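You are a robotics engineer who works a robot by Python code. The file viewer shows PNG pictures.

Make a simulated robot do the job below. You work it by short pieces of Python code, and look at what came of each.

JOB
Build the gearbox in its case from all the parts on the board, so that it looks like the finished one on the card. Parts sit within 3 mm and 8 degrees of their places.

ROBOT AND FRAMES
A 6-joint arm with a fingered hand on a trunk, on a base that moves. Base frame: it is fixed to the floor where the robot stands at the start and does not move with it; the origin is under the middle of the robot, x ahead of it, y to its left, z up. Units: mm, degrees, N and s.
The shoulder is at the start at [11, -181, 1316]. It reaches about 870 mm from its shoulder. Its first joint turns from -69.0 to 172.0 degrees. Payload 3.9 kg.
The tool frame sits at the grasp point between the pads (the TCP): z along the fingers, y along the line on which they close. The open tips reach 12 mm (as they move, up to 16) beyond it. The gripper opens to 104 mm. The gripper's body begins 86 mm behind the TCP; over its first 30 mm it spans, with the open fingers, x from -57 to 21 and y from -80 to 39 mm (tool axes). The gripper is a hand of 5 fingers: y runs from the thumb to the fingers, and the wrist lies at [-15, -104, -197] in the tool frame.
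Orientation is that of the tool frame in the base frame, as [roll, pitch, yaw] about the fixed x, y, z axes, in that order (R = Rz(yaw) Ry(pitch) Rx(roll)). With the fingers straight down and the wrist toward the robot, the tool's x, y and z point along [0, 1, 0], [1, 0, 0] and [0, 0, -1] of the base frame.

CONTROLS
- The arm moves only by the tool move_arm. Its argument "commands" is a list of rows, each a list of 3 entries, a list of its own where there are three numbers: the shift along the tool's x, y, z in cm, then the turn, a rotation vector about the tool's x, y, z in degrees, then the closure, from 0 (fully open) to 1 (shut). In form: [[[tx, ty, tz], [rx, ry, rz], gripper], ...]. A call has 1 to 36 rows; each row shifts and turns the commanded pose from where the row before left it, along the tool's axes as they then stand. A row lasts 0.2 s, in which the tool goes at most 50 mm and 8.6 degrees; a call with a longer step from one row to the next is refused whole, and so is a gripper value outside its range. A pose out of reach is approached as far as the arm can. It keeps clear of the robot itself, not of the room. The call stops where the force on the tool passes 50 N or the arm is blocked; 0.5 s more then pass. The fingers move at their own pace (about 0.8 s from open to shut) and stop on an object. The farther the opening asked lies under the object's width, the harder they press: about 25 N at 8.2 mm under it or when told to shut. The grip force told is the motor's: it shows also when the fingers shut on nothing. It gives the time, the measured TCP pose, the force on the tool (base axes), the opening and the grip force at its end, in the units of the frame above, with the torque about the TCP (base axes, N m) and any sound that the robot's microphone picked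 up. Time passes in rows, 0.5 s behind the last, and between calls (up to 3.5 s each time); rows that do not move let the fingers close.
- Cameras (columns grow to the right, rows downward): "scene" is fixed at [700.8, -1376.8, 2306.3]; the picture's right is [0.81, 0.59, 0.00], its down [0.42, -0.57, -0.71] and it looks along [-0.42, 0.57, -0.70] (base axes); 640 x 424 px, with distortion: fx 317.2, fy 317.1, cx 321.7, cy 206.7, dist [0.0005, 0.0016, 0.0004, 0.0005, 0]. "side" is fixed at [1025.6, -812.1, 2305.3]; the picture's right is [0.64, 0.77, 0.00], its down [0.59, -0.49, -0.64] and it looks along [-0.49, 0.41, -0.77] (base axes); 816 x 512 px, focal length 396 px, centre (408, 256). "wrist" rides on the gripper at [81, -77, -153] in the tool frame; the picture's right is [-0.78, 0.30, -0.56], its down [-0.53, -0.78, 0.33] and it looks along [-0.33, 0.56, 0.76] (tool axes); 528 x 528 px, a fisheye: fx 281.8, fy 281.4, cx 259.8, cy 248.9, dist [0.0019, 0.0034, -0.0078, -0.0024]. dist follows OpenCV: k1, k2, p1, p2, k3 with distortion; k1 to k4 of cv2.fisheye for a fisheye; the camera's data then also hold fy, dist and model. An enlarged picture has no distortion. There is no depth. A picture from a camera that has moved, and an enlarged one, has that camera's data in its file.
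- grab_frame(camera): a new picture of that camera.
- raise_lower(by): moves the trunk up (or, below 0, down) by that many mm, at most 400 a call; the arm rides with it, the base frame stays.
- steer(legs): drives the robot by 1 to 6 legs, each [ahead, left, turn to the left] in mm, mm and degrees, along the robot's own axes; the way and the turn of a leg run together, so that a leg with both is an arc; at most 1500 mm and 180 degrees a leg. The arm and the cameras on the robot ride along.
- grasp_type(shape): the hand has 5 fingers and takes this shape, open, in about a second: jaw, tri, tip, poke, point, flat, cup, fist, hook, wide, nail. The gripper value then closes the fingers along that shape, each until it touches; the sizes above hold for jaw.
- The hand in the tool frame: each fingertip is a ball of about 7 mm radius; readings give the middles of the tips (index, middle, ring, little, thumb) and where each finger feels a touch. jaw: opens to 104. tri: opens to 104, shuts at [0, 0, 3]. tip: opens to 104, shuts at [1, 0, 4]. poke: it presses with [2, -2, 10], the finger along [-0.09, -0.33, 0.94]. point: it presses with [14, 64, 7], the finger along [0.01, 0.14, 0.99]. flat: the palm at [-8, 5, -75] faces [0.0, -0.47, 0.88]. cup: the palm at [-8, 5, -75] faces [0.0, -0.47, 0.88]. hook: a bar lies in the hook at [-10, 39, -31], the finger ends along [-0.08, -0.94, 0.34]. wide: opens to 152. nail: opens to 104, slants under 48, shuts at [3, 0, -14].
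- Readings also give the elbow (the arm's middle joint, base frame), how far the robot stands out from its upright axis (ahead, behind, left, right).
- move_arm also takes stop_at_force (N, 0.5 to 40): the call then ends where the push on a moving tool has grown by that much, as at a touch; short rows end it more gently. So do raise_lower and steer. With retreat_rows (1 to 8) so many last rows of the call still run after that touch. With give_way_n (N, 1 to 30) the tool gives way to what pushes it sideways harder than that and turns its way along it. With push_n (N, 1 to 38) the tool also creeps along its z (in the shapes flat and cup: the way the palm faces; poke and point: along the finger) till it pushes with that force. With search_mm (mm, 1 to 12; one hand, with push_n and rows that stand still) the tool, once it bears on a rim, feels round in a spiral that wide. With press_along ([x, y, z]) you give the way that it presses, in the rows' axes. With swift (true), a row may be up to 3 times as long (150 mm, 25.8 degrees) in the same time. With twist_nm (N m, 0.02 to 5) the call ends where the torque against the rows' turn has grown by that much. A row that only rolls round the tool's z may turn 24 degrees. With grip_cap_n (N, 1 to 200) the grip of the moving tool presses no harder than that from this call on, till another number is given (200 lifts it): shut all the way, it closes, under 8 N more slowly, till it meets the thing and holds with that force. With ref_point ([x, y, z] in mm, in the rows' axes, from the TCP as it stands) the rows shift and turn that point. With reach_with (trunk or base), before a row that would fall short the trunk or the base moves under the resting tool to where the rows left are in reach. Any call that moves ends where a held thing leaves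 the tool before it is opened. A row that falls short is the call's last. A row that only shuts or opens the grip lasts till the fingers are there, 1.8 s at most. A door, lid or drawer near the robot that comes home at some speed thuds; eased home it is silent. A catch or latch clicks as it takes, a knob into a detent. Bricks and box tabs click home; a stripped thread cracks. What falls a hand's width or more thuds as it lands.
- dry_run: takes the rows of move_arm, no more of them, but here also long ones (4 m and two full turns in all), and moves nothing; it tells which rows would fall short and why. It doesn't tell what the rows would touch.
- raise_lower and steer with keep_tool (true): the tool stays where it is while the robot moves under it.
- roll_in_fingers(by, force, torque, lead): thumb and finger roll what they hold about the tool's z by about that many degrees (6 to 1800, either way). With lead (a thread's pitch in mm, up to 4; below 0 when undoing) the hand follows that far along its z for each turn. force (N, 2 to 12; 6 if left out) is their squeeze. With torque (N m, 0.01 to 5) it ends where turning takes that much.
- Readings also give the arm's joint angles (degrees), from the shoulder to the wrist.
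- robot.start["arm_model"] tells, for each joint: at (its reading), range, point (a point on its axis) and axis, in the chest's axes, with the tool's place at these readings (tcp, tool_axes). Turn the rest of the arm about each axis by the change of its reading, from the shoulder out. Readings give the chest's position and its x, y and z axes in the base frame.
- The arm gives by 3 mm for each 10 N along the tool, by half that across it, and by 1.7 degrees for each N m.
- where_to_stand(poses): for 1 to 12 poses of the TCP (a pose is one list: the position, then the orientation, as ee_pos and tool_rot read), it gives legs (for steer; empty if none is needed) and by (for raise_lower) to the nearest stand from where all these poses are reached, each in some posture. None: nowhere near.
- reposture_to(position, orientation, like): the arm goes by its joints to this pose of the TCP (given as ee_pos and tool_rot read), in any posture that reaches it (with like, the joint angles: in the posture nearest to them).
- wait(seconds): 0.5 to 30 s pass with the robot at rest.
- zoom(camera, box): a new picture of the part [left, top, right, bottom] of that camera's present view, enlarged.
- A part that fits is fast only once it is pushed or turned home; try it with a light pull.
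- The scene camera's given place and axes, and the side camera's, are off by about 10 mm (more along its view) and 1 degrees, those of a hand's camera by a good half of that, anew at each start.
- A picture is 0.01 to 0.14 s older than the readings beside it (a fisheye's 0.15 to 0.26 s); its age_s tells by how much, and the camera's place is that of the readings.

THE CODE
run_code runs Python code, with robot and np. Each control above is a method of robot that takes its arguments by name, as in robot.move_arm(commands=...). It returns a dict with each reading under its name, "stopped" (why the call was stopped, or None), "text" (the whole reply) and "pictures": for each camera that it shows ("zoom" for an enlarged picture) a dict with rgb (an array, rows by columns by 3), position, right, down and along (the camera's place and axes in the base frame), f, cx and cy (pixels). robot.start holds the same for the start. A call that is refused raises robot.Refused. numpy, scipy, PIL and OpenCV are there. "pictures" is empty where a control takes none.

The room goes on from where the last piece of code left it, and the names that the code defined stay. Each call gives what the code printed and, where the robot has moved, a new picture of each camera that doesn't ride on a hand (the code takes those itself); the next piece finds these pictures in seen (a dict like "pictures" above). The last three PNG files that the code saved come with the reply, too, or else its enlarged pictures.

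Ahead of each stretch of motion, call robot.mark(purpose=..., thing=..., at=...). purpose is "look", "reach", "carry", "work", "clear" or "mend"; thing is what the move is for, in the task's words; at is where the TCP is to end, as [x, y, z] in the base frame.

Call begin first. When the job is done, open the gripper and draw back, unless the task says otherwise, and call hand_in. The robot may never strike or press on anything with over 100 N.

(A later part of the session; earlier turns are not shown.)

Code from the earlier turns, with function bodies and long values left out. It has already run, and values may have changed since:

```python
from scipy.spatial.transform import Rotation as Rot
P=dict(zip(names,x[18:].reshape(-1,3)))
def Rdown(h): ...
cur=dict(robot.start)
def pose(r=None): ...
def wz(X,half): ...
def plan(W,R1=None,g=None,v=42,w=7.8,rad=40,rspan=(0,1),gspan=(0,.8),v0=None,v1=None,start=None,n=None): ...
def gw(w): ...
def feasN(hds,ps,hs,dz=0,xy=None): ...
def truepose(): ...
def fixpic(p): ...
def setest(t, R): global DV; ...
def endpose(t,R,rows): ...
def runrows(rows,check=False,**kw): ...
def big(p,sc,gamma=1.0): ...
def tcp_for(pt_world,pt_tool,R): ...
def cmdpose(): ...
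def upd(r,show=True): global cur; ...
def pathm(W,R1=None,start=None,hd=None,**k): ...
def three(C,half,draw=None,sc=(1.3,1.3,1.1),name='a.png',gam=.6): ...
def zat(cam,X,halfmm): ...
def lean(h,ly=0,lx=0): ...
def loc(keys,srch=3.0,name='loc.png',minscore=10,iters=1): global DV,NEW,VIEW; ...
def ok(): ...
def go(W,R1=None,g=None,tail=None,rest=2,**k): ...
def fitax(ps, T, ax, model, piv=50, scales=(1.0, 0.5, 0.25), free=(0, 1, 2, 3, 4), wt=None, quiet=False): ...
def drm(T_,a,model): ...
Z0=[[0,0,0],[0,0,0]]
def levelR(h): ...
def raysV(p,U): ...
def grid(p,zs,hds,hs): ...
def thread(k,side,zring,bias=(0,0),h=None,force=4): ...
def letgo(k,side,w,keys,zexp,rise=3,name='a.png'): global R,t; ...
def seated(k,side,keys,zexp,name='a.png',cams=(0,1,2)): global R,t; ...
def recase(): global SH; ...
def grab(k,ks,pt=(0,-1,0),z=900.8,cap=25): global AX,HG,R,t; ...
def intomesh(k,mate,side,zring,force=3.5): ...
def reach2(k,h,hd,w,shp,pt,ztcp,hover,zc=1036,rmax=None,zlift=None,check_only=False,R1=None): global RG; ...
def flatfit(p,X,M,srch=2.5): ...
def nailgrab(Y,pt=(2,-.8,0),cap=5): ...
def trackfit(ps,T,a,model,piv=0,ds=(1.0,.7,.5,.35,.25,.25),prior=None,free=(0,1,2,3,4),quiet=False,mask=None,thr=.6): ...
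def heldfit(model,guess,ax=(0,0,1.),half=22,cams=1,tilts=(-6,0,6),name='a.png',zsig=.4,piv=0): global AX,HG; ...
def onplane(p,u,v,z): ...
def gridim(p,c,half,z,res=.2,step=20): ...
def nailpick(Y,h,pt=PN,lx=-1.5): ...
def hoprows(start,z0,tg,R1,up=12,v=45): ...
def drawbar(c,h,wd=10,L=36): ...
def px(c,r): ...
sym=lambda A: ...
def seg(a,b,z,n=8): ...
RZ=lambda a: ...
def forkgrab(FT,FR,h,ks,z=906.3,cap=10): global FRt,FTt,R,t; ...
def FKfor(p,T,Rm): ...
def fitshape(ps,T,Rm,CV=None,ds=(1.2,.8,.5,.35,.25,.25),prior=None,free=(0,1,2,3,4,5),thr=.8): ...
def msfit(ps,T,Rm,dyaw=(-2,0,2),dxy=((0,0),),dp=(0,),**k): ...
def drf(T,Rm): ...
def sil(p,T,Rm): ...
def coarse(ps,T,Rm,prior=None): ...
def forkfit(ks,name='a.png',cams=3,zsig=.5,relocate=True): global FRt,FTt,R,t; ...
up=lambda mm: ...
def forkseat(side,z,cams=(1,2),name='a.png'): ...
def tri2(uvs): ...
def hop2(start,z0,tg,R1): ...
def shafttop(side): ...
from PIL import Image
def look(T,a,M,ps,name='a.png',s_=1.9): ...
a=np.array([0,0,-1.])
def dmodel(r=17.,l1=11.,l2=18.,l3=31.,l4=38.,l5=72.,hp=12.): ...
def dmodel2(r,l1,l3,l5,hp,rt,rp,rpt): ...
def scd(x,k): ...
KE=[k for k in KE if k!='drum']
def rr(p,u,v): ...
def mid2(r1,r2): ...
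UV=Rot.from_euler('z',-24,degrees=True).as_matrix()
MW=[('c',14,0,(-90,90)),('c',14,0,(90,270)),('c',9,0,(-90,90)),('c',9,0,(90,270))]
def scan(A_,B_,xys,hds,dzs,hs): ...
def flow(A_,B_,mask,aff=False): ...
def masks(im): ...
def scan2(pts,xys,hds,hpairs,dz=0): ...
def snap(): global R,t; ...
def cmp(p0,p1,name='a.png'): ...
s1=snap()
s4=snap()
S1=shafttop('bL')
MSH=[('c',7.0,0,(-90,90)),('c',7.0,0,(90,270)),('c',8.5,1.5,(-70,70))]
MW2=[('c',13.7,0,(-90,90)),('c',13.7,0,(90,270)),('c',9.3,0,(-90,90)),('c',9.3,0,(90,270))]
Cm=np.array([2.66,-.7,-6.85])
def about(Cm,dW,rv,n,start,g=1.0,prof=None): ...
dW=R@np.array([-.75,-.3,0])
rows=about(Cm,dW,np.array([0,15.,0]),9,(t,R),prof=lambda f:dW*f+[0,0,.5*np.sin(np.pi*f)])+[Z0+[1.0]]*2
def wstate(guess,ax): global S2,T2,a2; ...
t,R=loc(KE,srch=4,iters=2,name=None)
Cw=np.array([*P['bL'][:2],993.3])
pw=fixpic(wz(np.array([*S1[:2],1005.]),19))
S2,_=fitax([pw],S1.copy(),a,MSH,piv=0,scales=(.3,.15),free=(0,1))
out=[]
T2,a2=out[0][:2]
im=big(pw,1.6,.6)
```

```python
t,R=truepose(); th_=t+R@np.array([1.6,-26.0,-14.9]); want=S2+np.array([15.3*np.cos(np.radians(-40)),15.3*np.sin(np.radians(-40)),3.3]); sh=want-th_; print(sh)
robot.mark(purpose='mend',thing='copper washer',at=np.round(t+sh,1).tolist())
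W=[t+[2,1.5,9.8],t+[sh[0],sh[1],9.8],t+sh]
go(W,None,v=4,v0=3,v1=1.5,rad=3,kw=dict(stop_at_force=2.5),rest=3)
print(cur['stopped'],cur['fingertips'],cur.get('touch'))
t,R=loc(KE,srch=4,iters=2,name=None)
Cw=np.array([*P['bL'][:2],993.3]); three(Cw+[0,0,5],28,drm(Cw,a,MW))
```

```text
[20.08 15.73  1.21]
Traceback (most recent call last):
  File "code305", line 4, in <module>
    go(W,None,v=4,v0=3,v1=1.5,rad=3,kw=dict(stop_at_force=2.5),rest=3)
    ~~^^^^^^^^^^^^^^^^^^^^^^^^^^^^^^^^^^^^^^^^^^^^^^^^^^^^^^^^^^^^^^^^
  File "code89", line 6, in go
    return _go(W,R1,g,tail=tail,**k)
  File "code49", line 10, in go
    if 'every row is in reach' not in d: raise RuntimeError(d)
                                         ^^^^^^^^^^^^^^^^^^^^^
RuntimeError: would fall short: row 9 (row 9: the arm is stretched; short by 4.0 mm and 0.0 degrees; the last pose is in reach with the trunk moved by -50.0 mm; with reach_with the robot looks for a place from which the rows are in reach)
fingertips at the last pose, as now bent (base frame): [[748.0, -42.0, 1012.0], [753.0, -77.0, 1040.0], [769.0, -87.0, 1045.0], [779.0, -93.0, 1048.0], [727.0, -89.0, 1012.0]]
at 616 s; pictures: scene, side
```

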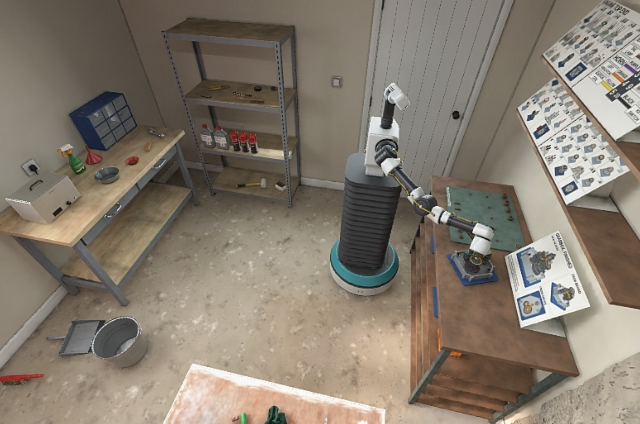

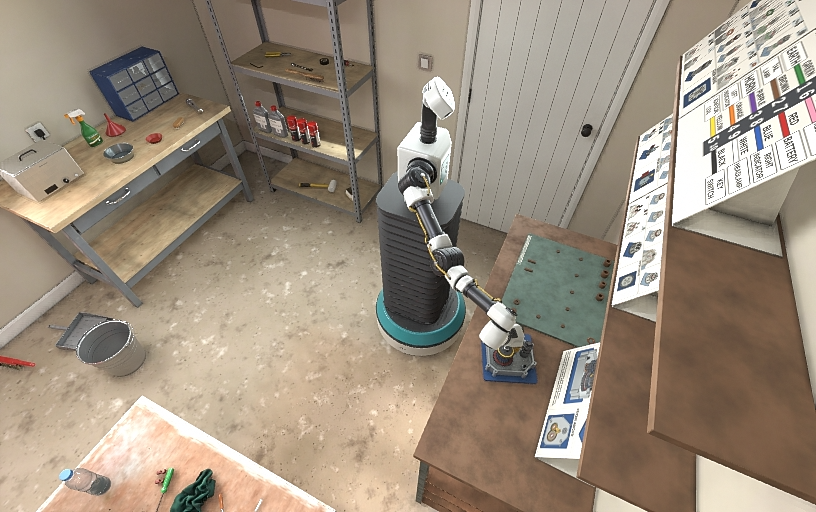

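```python
t,R=truepose(); R1=lean(66,2,-1.5); TB=np.array([1.6,-26.0,-14.9]); tg=want-R1@TB
# keep the thumb's path: rise first, cross over the washer, then come down
zs=9.8+(th_[2]-want[2])
W=[t+[2,1.5,9.8],tg+[0,0,zs],tg]; print(W, pathm(W,R1,rspan=(.1,.72)))
rows=plan(W,R1@R.T@cmdpose()[1],None,start=(t,cmdpose()[1]),v=4,v0=3,v1=1.5,rad=3,w=3,rspan=(.1,.72)); tt,RR=t,R
for row in rows:
    tt,RR=endpose(tt,RR,[row]); q_=tt+RR@TB-S2; print('thumb r %.1f z %.1f'%(np.hypot(*q_[:2]),q_[2]),end='; ')
go(W,R1,v=4,v0=3,v1=1.5,rad=3,w=3,rspan=(.1,.72),kw=dict(stop_at_force=2.5),rest=3)
print(cur['stopped'],cur['fingertips'],cur.get('touch'))
t,R=loc(KE,srch=4,iters=2,name=None)
Cw=np.array([*P['bL'][:2],993.3]); three(Cw+[0,0,5],28,drm(Cw,a,MW))
```

```text
[array([ 717.62,  -79.47, 1006.35]), array([ 738.83,  -66.56, 1006.32]), array([738.83, -66.56, 997.74])] [20, 26, 27]
thumb r 26.1 z 5.8; thumb r 25.3 z 9.5; thumb r 23.2 z 11.9; thumb r 20.6 z 12.0; thumb r 18.3 z 12.0; thumb r 16.4 z 12.0; thumb r 15.1 z 11.9; thumb r 14.7 z 11.9; thumb r 15.4 z 10.4; thumb r 15.5 z 6.7; thumb r 15.5 z 3.3; t 619.2 pos [738.2, -65.8, 998.0] F [-0.3, -0.2, -0.3] T [0.01, -0.02, 0.04] w 35.7 gf 0.1 stop  ['mean force: [0.1, -0.25, 0.06]']
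  rows 14 free est [738.83 -66.56 997.74] q [44, 41, 0, 59, 64, -89, -55]
None [[2.7, 25.5, -14.2], [-8.0, -4.3, -46.9], [-24.5, -7.1, -55.1], [-35.6, -7.9, -61.6], [1.5, -25.8, -14.9]] None
loc [738.34 -66.84 997.82] off [ 0.14 -1.04 -0.18] tilt [-1.24  2.4 ] head 66.07 e1:0.15 e2:0.04 e3:0.19 e6:0.08 e7:0.02 e8:0.15
at 619 s; pictures: scene, side, a.png
```

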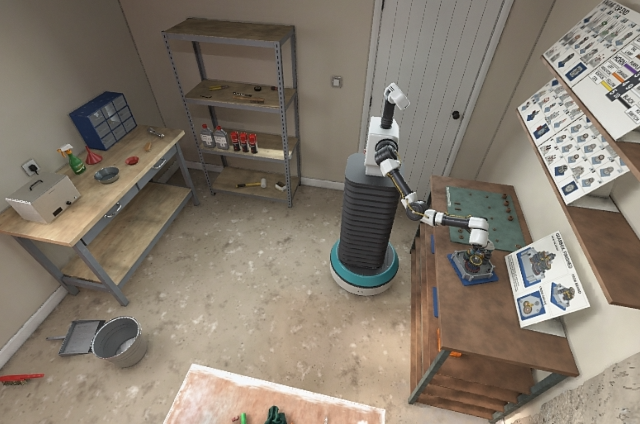

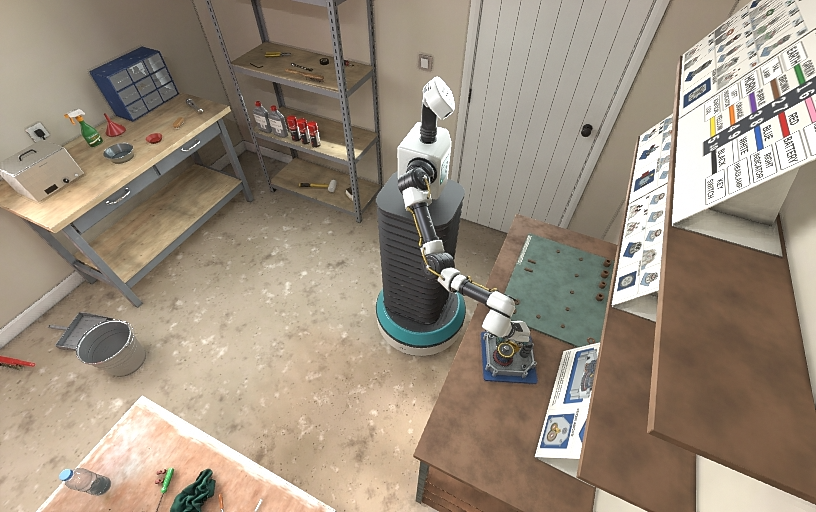

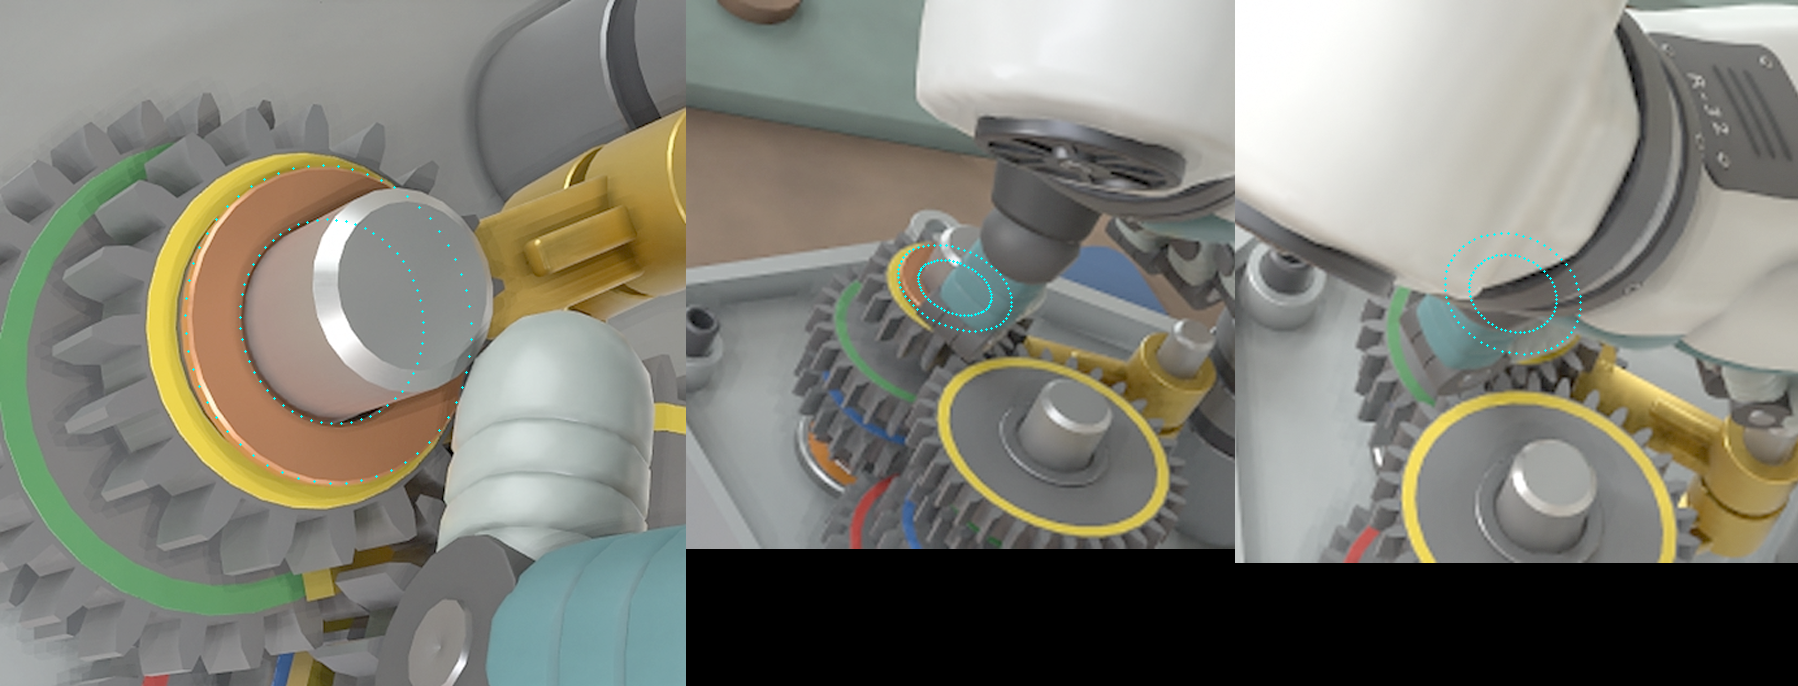

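```python
pw=fixpic(wz(Cw,19)); Tw,aw=trackfit([pw,zat('scene',Cw,20)],Cw.copy(),a,[('c',13.7,0,(-110,110)),('c',9.3,0,(-90,90))],piv=0,prior=lambda T_,b:np.linalg.norm((T_-Cw)[:2])/.3,quiet=True)[:2]; print('washer L',Tw-Cw,np.degrees(aw[:2]))
for xy in ((140.,100.),(160.,90.),(170.,60.),(185.,30.)):
    print('stand',xy,'u %.0f'%(UV[0,:2]@xy))
    hds=list(range(16,60,2)); hs=list(range(20,100,10)); I=[(hd,h) for hd in hds for h in hs]
    G={n:feasN([i[0] for i in I],[p_]*len(I),[i[1] for i in I],xy=xy)[0].reshape(len(hds),len(hs)) for n,p_ in dict(pick=[920.4,225.7,884],place=[753,-116,995],M1=[800,165,896],M2=[770,130,896],M3=[830,180,896]).items()}
    for n in('pick','place'): print(' ',n,[(hd,hs[g.argmax()],int(g.max())) for hd,g in zip(hds,G[n]) if g.max()>12])
    for n in('M1','M2','M3'): print(' ',n,G[n][3:18].min(0).round())
```

```text
washer L [ 0.26 -0.13  0.91] [3.1  1.15]
stand (140.0, 100.0) u 169
  pick [(44, 20, 17), (46, 20, 22), (48, 20, 26), (50, 20, 30), (52, 20, 33), (54, 20, 36), (56, 20, 39), (58, 20, 36)]
  place [(16, 30, 32), (18, 20, 34), (20, 20, 31), (22, 20, 26), (24, 80, 22), (26, 90, 19), (28, 90, 16)]
  M1 [-0.  3.  7. 13. 19. 26. 26.  5.]
  M2 [-10.  -6.  -2.   4.  10.  16.  16.  18.]
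  M3 [ 10.  14.  18.  24.  25.   9. -99. -99.]
stand (160.0, 90.0) u 183
  pick [(38, 20, 12), (40, 20, 18), (42, 20, 23), (44, 30, 28), (46, 30, 31), (48, 30, 35), (50, 30, 38), (52, 20, 40), (54, 20, 42), (56, 20, 40), (58, 20, 37)]
  place [(16, 30, 32), (18, 30, 33), (20, 20, 31), (22, 20, 25), (24, 80, 19), (26, 90, 17), (28, 90, 12)]
  M1 [-7. -4. -0.  5. 11. 18. 26. 27.]
  M2 [-17. -12.  -8.  -3.   3.   9.  15.  17.]
  M3 [  4.   6.  11.  16.  23.  25.   9. -99.]
stand (170.0, 60.0) u 180
  pick [(40, 30, 15), (42, 30, 21), (44, 30, 26), (46, 30, 30), (48, 30, 33), (50, 30, 36), (52, 30, 39), (54, 20, 41), (56, 20, 43), (58, 20, 41)]
  place [(16, 40, 28), (18, 40, 31), (20, 30, 33), (22, 20, 30), (24, 20, 26), (26, 90, 19), (28, 90, 14)]
  M1 [-9. -7. -3.  2.  7. 14. 21. 24.]
  M2 [-22. -18. -12.  -8.  -3.   3.  10.  17.]
  M3 [  1.   4.   8.  13.  19.  22.  12. -99.]
stand (185.0, 30.0) u 181
  pick [(40, 30, 15), (42, 30, 21), (44, 30, 25), (46, 30, 29), (48, 30, 33), (50, 30, 36), (52, 40, 39), (54, 40, 41), (56, 30, 42), (58, 30, 42)]
  place [(16, 40, 25), (18, 40, 28), (20, 40, 31), (22, 40, 30), (24, 30, 26), (26, 20, 24), (28, 20, 18)]
  M1 [-12. -10.  -7.  -3.   2.   9.  16.  20.]
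  M2 [-28. -25. -19. -13.  -8.  -2.   4.  11.]
  M3 [ -2.  -0.   3.   8.  14.  18.  17. -99.]
at 619 s; pictures: 4381_zoom.png, 4382_zoom.png
```

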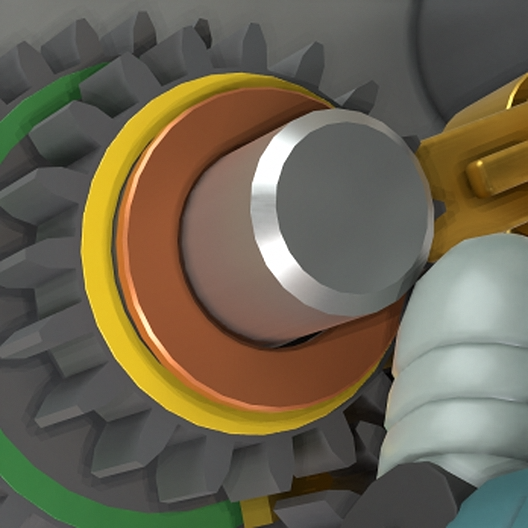

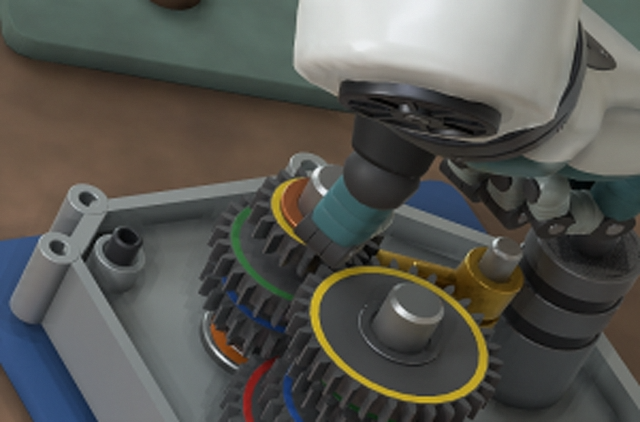

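```python
RG=Rdown(28); tg=tcp_for([*P['wash2'][:2],0],[2.6,-.6,0],RG); tg[2]=899
robot.mark(purpose='reach',thing='copper washer',at=np.round([tg[0],tg[1],884],1).tolist())
tc=cmdpose()[0]; W=[[tc[0]+1,tc[1]-1,1020],[722,-21,1030]]; print(pathm(W,Rdown(38),rspan=(.3,1)))
go(W,Rdown(38),gw(40),rspan=(.3,1),v=30,v0=6,rad=10,far=True,rest=0); ok()
upd(robot.steer(legs=[[59,-83,21.7]])); print(cur['robot x, y, heading']); setest(*pose()); ok()
W=[[tg[0]-4,tg[1],945],tg]; print(pathm(W,RG,rspan=(0,.6)))
go(W,RG,gw(38),rspan=(0,.6),gspan=(0,.4),v=30,v1=6,rad=25,far=True,rest=3); ok()
t,R=loc([],name=None)
p=fixpic(wz(P['wash2'],24)); X=flatfit(p,[*P['wash2'][:2],891.9],MW,srch=4); print('in tool',(X-t)@R,cur['fingertips'])
three(X,40,drm(X,a,MW))
recase()
Cw=np.array([*P['bL'][:2],993.3]); three(Cw+[20,-17,0],55,drm(Cw,a,MW),name='b.png')
```

```text
[25, 29, 29, 30, 32]
t 620.9 pos [720.6, -22.5, 1030.2] F [-0.1, 0.1, -0.8] T [-0.02, 0.0, 0.01] w 40.2 gf 0.1 stop  []
  rows 6 free est [ 722.  -21. 1030.] q [30, 39, 0, 90, 46, -83, -10]
t 622.9 pos [826.9, 212.9, 1029.7] F [0.3, -0.6, 0.0] T [-0.01, 0.02, -0.02] w 40.2 gf 0.0 stop  []
[133.8, 98.7, 48.1]
[34, 37, 41, 43, 45, 35, 30, 26]
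t 625.2 pos [921.8, 222.9, 899.4] F [0.2, -0.1, 1.2] T [-0.02, 0.05, 0.0] w 37.6 gf 0.1 stop  ['mean force: [-0.2, 0.0, -0.16]']
  rows 11 free est [922.12 223.69 899.  ] q [45, 25, 0, 44, 15, -54, 3]
loc [921.8 222.9 899.4] off [-0. -0.  0.] tilt [-0.22 -0.  ] head 27.80 
fit top [920.55 227.04 891.9 ] tilt [0. 0.] score 16.7
in tool [4.23 0.85 7.5 ] [[1.8, 26.4, -14.0], [-8.0, -4.3, -46.9], [-24.5, -7.1, -55.1], [-35.6, -7.9, -61.6], [1.8, -27.2, -15.2]]
case [-4.35 -7.12  1.21] e1:0.4 e2:0.9 e4:2.5 e5:0.7 e6:0.6 e7:0.4 e8:0.3 e1:0.6 e2:2.5 e4:0.5 e5:0.9 e6:0.4 e7:0.1 e8:0.4
case moved [0.28 1.31 0.  ]
Traceback (most recent call last):
  File "code308", line 12, in <module>
    Cw=np.array([*P['bL'][:2],993.3]); three(Cw+[20,-17,0],55,drm(Cw,a,MW),name='b.png')
                                       ~~~~~^^^^^^^^^^^^^^^^^^^^^^^^^^^^^^^^^^^^^^^^^^^^
  File "code52", line 6, in three
    ps=[fixpic(wz(C,half)),zat('scene',C,half),zat('side',C,half)]; ims=[]
        ~~~~~~^^^^^^^^^^^^
  File "code34", line 19, in fixpic
    t,R=truepose(); q=dict(p); q['position']=t+R@A0; q['_R']=R@B0; return q
                      ~~~~^^^
TypeError: 'NoneType' object is not iterable
at 625 s; pictures: scene, side, a.png
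```

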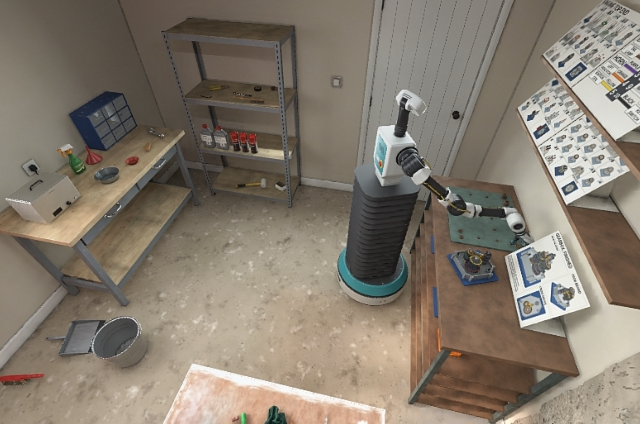

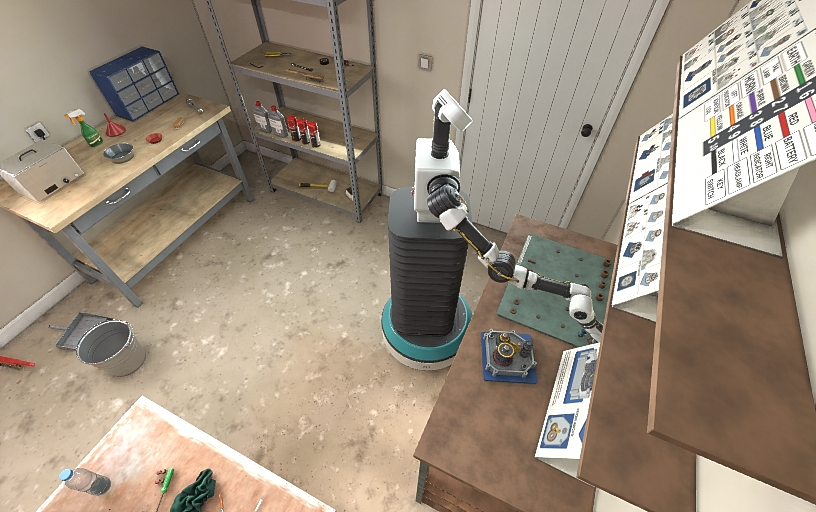

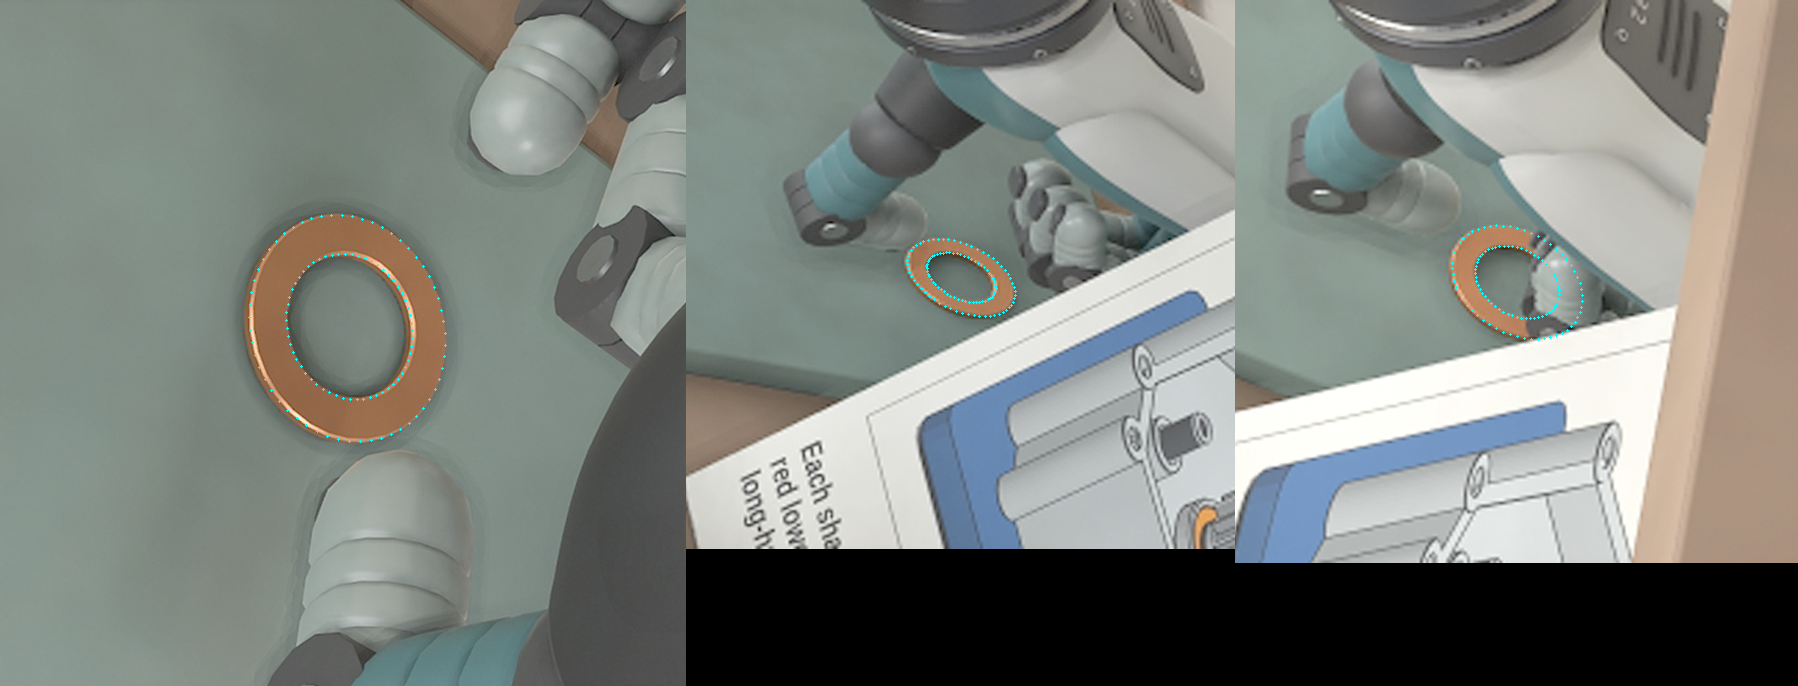

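```python
def two(C,half,draw=None,name='b.png',s_=1.6):
    ps=[zat('scene',C,half),zat('side',C,half)]; ims=[]
    for p in ps:
        im=big(p,s_*424/p['rgb'].shape[0],.6)
        if draw: draw(im,p,s_*424/p['rgb'].shape[0])
        ims.append(im)
    h=min(i.shape[0] for i in ims); Image.fromarray(np.hstack([i[:h,int(i.shape[1]*.1):int(i.shape[1]*.9)] for i in ims])).save(name); return ps
Cw=np.array([*P['bL'][:2],993.3]); two(Cw+[15,-12,-5],45,drm(Cw,a,MW))
nailpick(X,28,pt=(2.5,-.6),lx=-2)
print(cur['stopped'],cur['fingertips'],cur.get('touch'))
t,R=loc([],name=None)
p=fixpic(wz(X,24)); X1=flatfit(p,X,MW); e=(X1-t)@R; print('in tool',e)
assert abs(e[0]-2.6)<.8 and abs(e[1]+.6)<1.6
runrows([Z0+[1.0]]*2,grip_cap_n=5,push_n=3); ok()
print(cur['fingertips'],cur.get('touch'))
u0=snap()
robot.mark(purpose='carry',thing='copper washer',at=[753.5,-115,997])
runrows([[up(d_),[0,0,0],1.0] for d_ in(2,4,4,2)]+[Z0+[1.0]]*2); ok()
print(cur['fingertips'],cur.get('touch'))
u1=snap(); cmp(u0,u1)
Image.fromarray(np.hstack([s1['rgb'],s4['rgb'],u1['rgb']])).save('c.png')
```

```text
t 627.0 pos [922.1, 225.6, 884.3] F [0.3, 0.6, -0.2] T [-0.01, 0.02, 0.03] w 37.6 gf 0.1 stop stopped in row 5: the force on the tool changed by as much as was aske []
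  rows 5 NOT free est [922.1 225.6 884.3] q [44, 24, 0, 42, 15, -49, 3]
stopped in row 5: the force on the tool changed by as much as was asked; the commanded pose now lies on the row's line, as far along as the tool got [[1.8, 26.4, -14.0], [-8.0, -4.3, -46.9], [-24.5, -7.1, -55.1], [-35.6, -7.9, -61.6], [1.8, -27.2, -15.2]] None
loc [922.1 225.6 884.3] off [-0. -0.  0.] tilt [1.81 0.86] head 28.20 
fit top [920.34 227.11 891.9 ] tilt [0. 0.] score 16.6
in tool [ 2.15 -0.57 -7.63]
t 628.9 pos [921.9, 225.5, 884.3] F [0.2, -1.2, 3.2] T [-0.03, 0.06, 0.01] w 20.2 gf 5.0 stop  ['mean force: [-0.04, -0.49, 3.38]', 'touch: [[0.2, 12.9, -7.1], -, -, -, [1.1, -15.2, -8.2]]']
  rows 2 NOT free est [921.9 225.5 884.3] head 28.2 q [44, 24, 0, 42, 15, -49, 3]
[[2.5, 17.3, -12.5], [-8.5, -4.5, -55.2], [-25.0, -6.9, -62.3], [-36.3, -6.4, -68.2], [2.0, -20.6, -14.4]] [[0.2, 12.9, -7.1], None, None, None, [1.1, -15.2, -8.2]]
loc [921.9 225.5 884.3] off [-0. -0.  0.] tilt [1.81 0.86] head 28.20 
t 630.2 pos [923.2, 225.5, 893.7] F [0.6, 0.0, -0.6] T [0.01, 0.0, 0.0] w 20.0 gf 4.8 stop  ['mean force: [-0.18, 0.27, 0.32]', 'touch: [[-0.5, 13.3, -7.0], -, -, -, [0.4, -14.5, -6.9]]']
  rows 6 free est [921.9 225.5 896.3] head 28.2 q [43, 24, 0, 45, 15, -51, 4]
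[[2.5, 17.3, -12.5], [-7.8, -3.4, -56.6], [-24.8, -4.6, -63.7], [-36.6, -6.4, -69.0], [2.0, -20.6, -14.4]] [[-0.5, 13.3, -7.0], None, None, None, [0.4, -14.5, -6.9]]
loc [923.2 225.5 893.7] off [-0. -0.  0.] tilt [1.81 0.86] head 28.20 
washer [-0.23  0.31] index [3.86 1.49] thumb [ 4.41 -0.05] REL [-4.37 -0.41] shear [ 0.01 -0.   -0.02  0.  ]
at 630 s; pictures: scene, side, b.png, a.png, c.png
```

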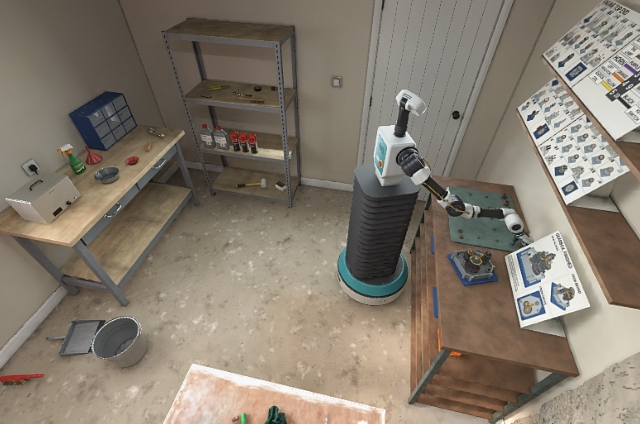

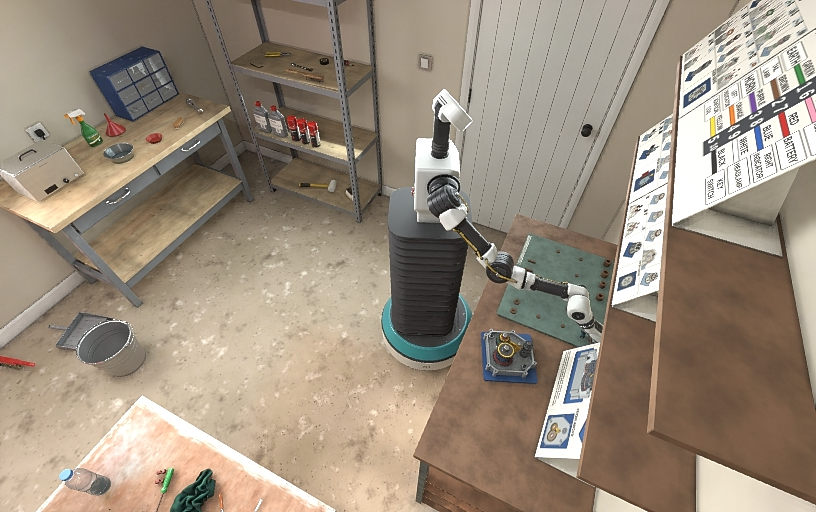

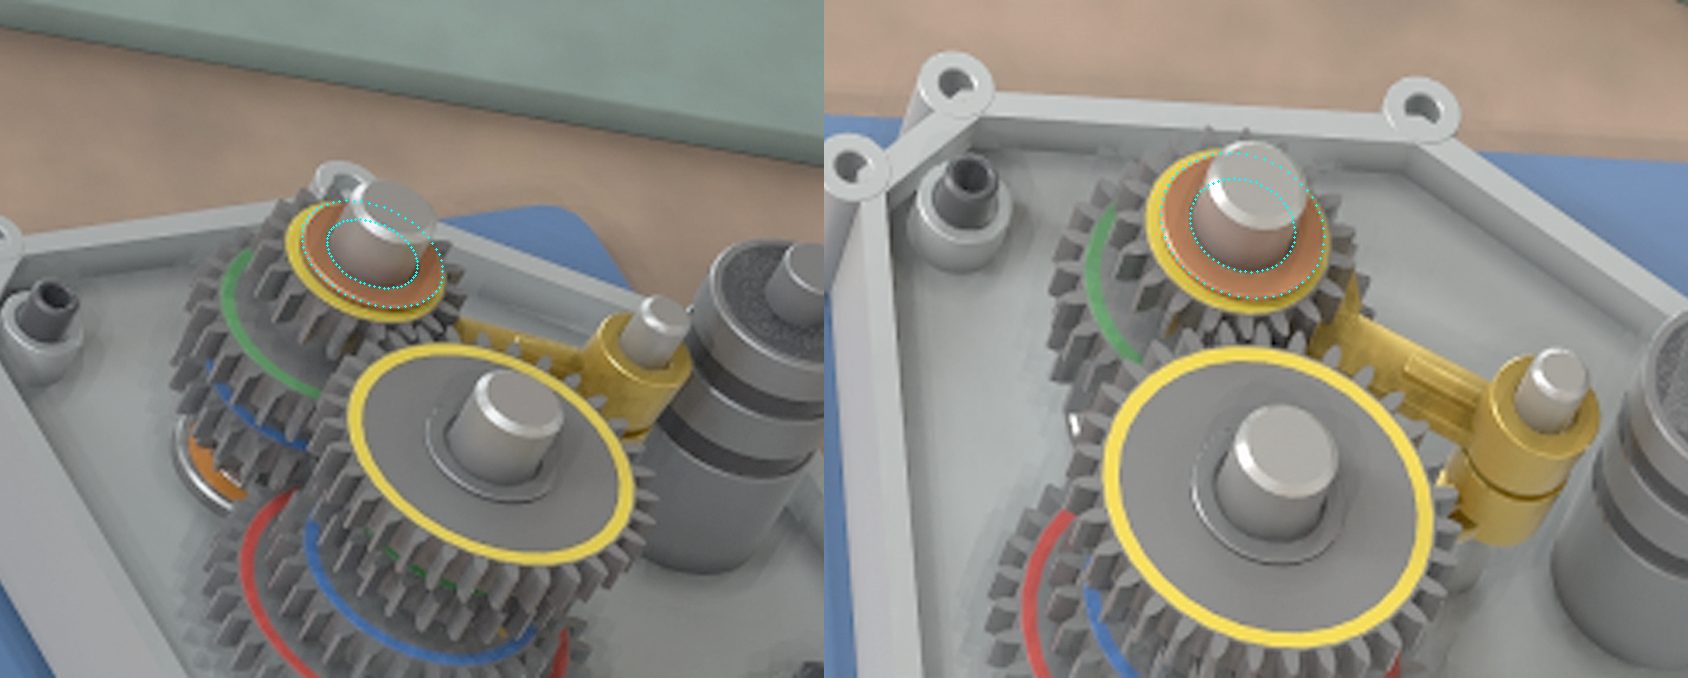

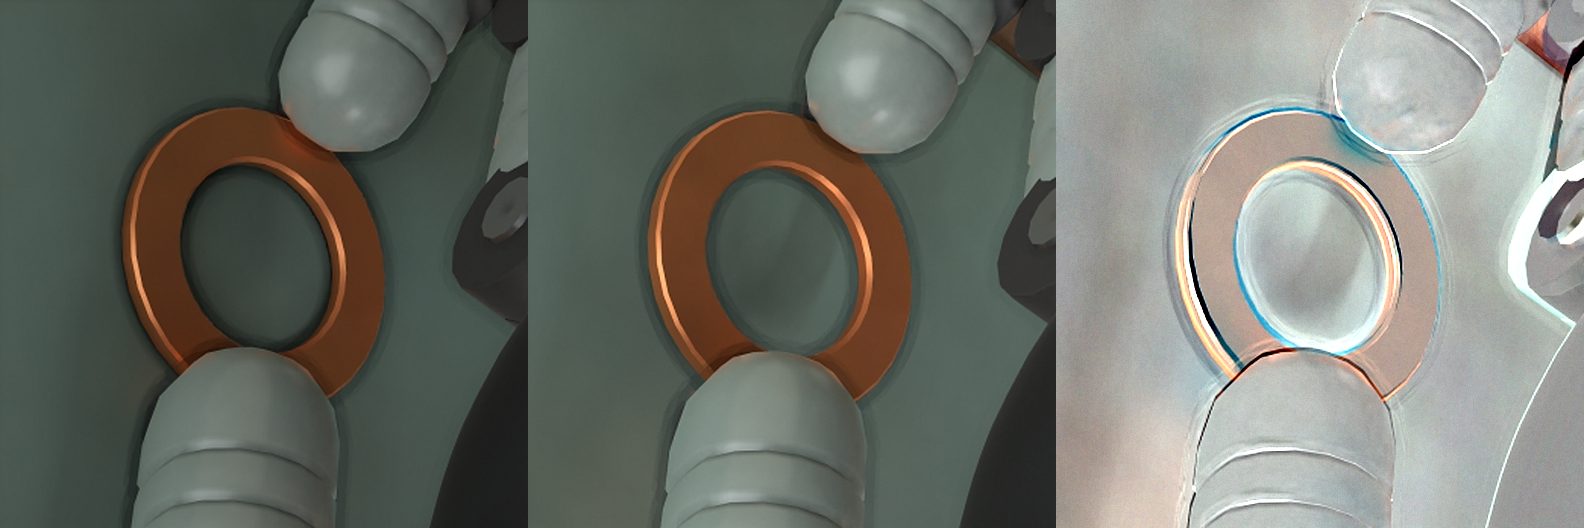

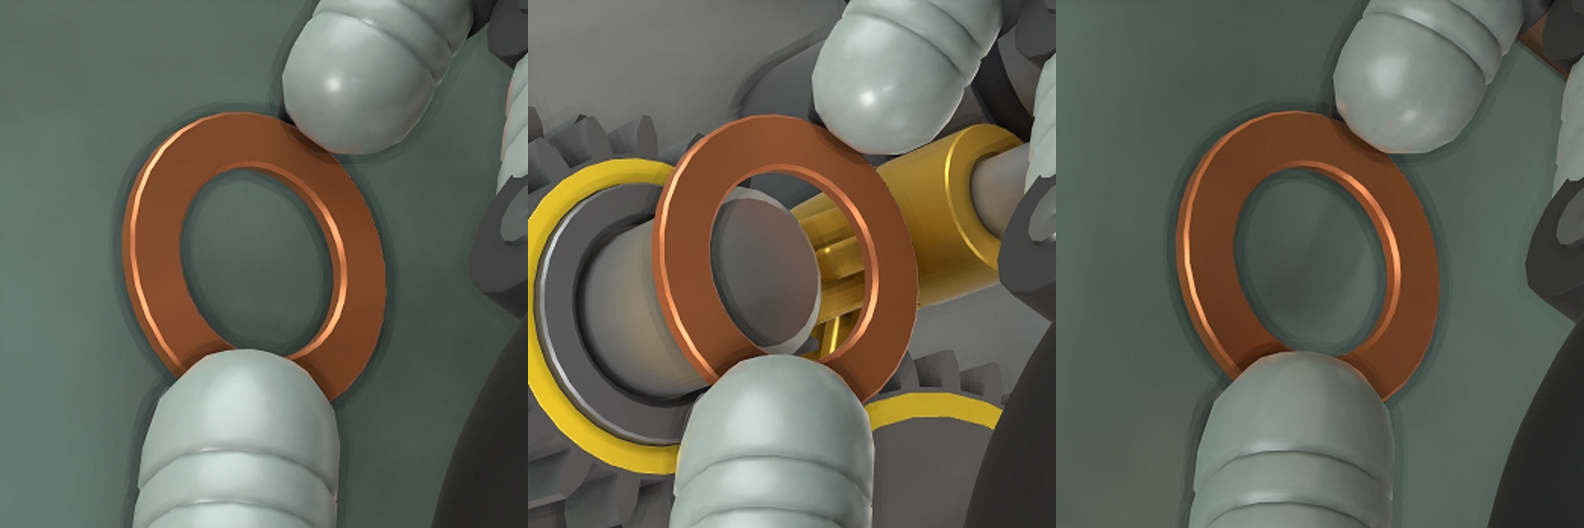

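```python
HG=np.array([2.5,-.8,-7.7]); AX=np.array([0,-.03,1.]); AX/=np.linalg.norm(AX); GB=HG+1.5*AX
M3=np.array([828,182,897.]); hM=52
hds=list(range(20,50,3)); print(feasN(hds,[M3]*len(hds),[hM]*len(hds))[0].round())
print(pathm([[780,20,1005],[760,-70,1010],[754,-114,1006],[754,-114,992]],Rdown(50),start=(M3,Rdown(hM)),hd=21))
R1=levelR(hM); print(pathm([M3],R1))
go([M3],R1,v=6,v0=2,v1=2,w=1.5,far=True,rest=2); ok()
print(cur['fingertips'],cur.get('touch'))
u2=snap(); cmp(u1,u2)
```

```text
[22. 25. 28. 27. 27. 29. 32. 37. 43. 38.]
[24, 25, 23, 24, 28, 26, 26, 29, 30, 26, 26]
[37, 43, 40, 37, 36]
t 634.9 pos [829.1, 181.6, 896.6] F [-0.4, -1.0, -0.7] T [0.0, -0.02, 0.03] w 19.9 gf 5.6 stop  ['mean force: [-0.14, -0.04, -0.07]', 'touch: [[-0.3, 12.9, -7.1], -, -, -, [0.9, -15.9, -6.2]]']
  rows 20 free est [828. 182. 897.] q [17, 36, 0, 82, 41, -62, -10]
[[2.5, 17.3, -12.5], [-7.8, -3.4, -56.6], [-24.8, -4.6, -63.7], [-36.6, -6.4, -69.0], [2.0, -20.6, -14.4]] [[-0.3, 12.9, -7.1], None, None, None, [0.9, -15.9, -6.2]]
loc [829.1 181.6 896.6] off [-0. -0.  0.] tilt [0.76 1.31] head 52.09 
washer [-0.02  0.01] index [-0.09 -0.25] thumb [ 0.02 -0.18] REL [0.02 0.22] shear [ 0.01 -0.01  0.01 -0.  ]
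at 635 s; pictures: scene, side, a.png
```

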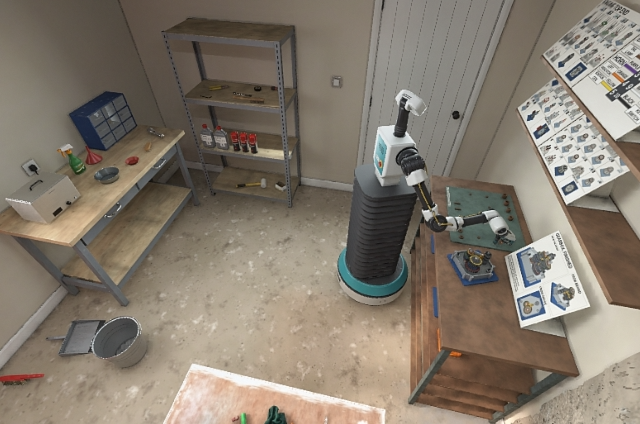

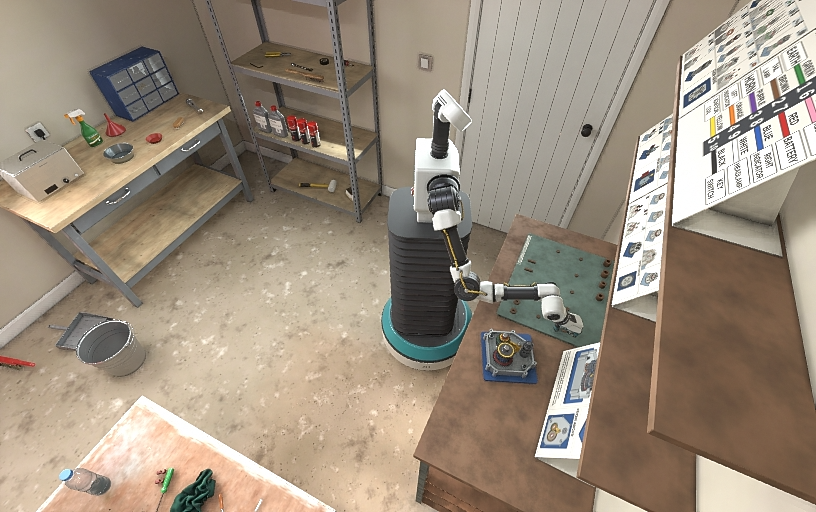

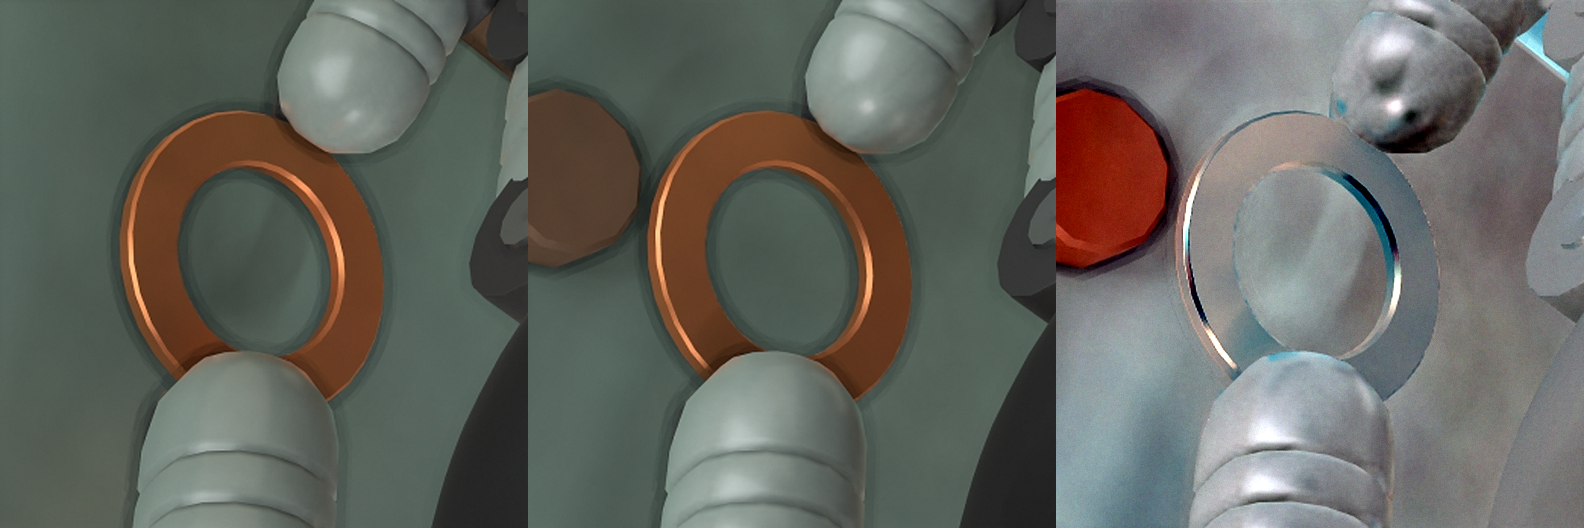

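```python
d=21.5-cur['robot x, y, heading'][2]
try: r=robot.steer(legs=[[0,0,float(d)]],keep_tool=True,stop_at_force=6)
except robot.Refused as e_:
    print('refused',e_); r=None
if r is not None:
    upd(r); print(cur['robot x, y, heading']); setest(*pose()); print(cur['stopped'],cur['fingertips'],cur.get('touch'))
    u3=snap(); cmp(u2,u3)
```

```text
t 639.3 pos [829.3, 181.6, 896.6] F [-0.5, -0.3, -0.1] T [0.01, 0.01, -0.01] w 19.9 gf 5.3 stop  ['touch: [[2.7, 13.0, -7.0], -, -, -, [1.9, -15.0, -7.9]]']
[132.3, 101.5, 21.2]
None [[2.5, 17.3, -12.5], [-7.8, -3.4, -56.6], [-24.8, -4.6, -63.7], [-36.6, -6.4, -69.0], [3.3, -20.5, -13.8]] [[2.7, 13.0, -7.0], None, None, None, [1.9, -15.0, -7.9]]
loc [829.3 181.6 896.6] off [-0. -0.  0.] tilt [0.91 1.32] head 52.00 
washer [-0.45 -0.19] index [-0.    0.12] thumb [-0.89 -0.38] REL [-0.   -0.06] shear [ 0.   -0.01  0.02 -0.  ]
at 639 s; pictures: scene, side, a.png
```

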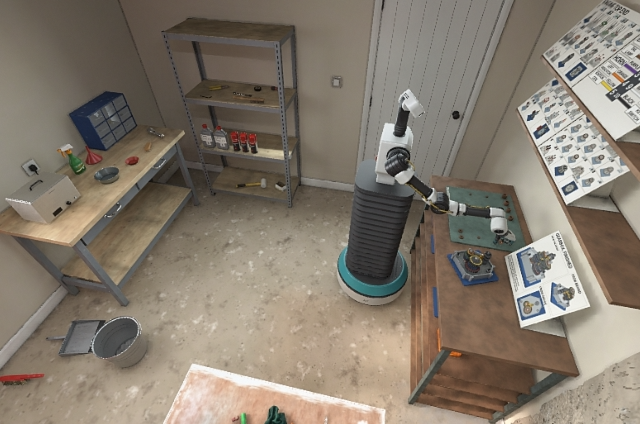

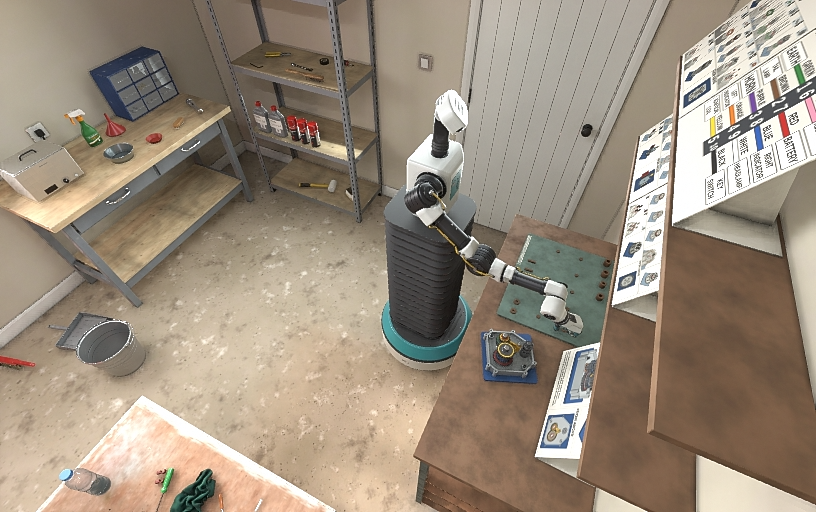

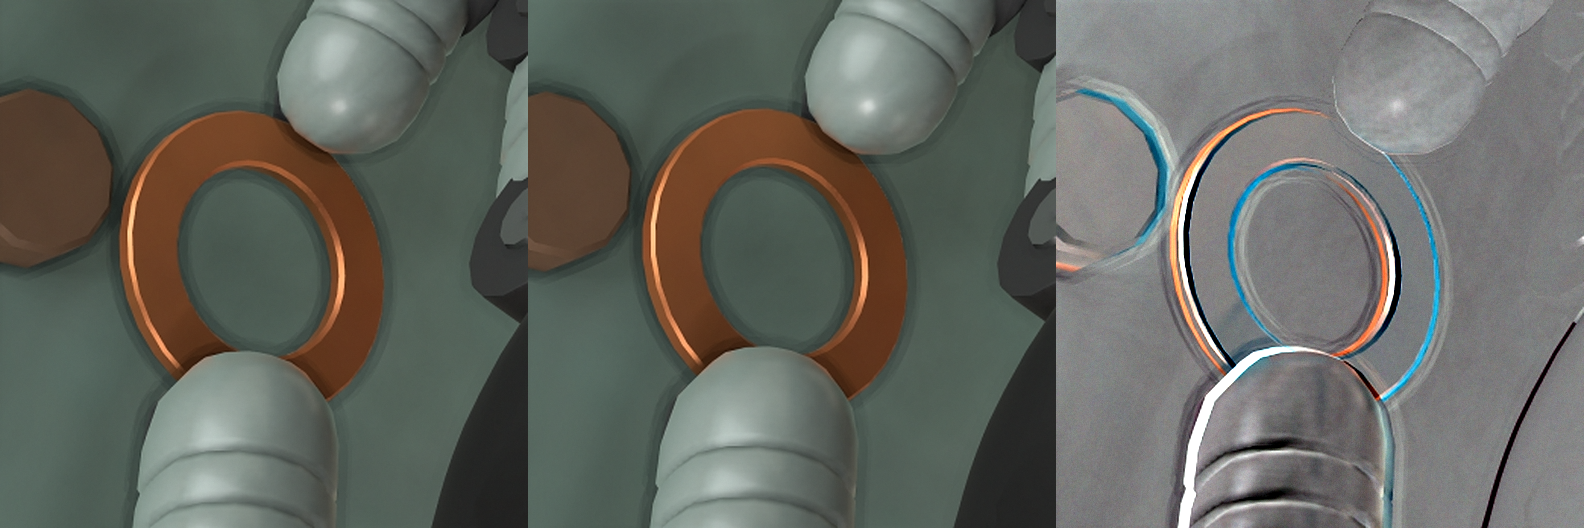

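```python
go([[812,138,906]],None,v=5,v0=2,v1=2,far=True,rest=2); ok()
print(cur['fingertips'],cur.get('touch'))
u4=snap(); cmp(u3,u4)
```

```text
t 641.8 pos [812.2, 137.5, 904.6] F [-0.8, -0.2, -0.1] T [0.01, -0.03, 0.03] w 19.9 gf 4.8 stop  ['mean force: [-0.25, 0.11, -0.17]', 'touch: [[2.1, 12.8, -6.5], -, -, -, [2.2, -14.8, -7.1]]']
  rows 12 free est [812. 138. 906.] q [41, 5, 0, 62, 25, -70, -34]
[[2.5, 17.3, -12.5], [-7.8, -3.4, -56.6], [-24.8, -4.6, -63.7], [-36.6, -6.4, -69.0], [3.3, -20.5, -13.8]] [[2.1, 12.8, -6.5], None, None, None, [2.2, -14.8, -7.1]]
loc [812.2 137.5 904.6] off [-0. -0.  0.] tilt [0.91 1.32] head 52.00 
washer [0.16 0.04] index [0. 0.] thumb [0.38 0.13] REL [-0.03 -0.02] shear [-0.  0. -0. -0.]
at 642 s; pictures: scene, side, a.png
```

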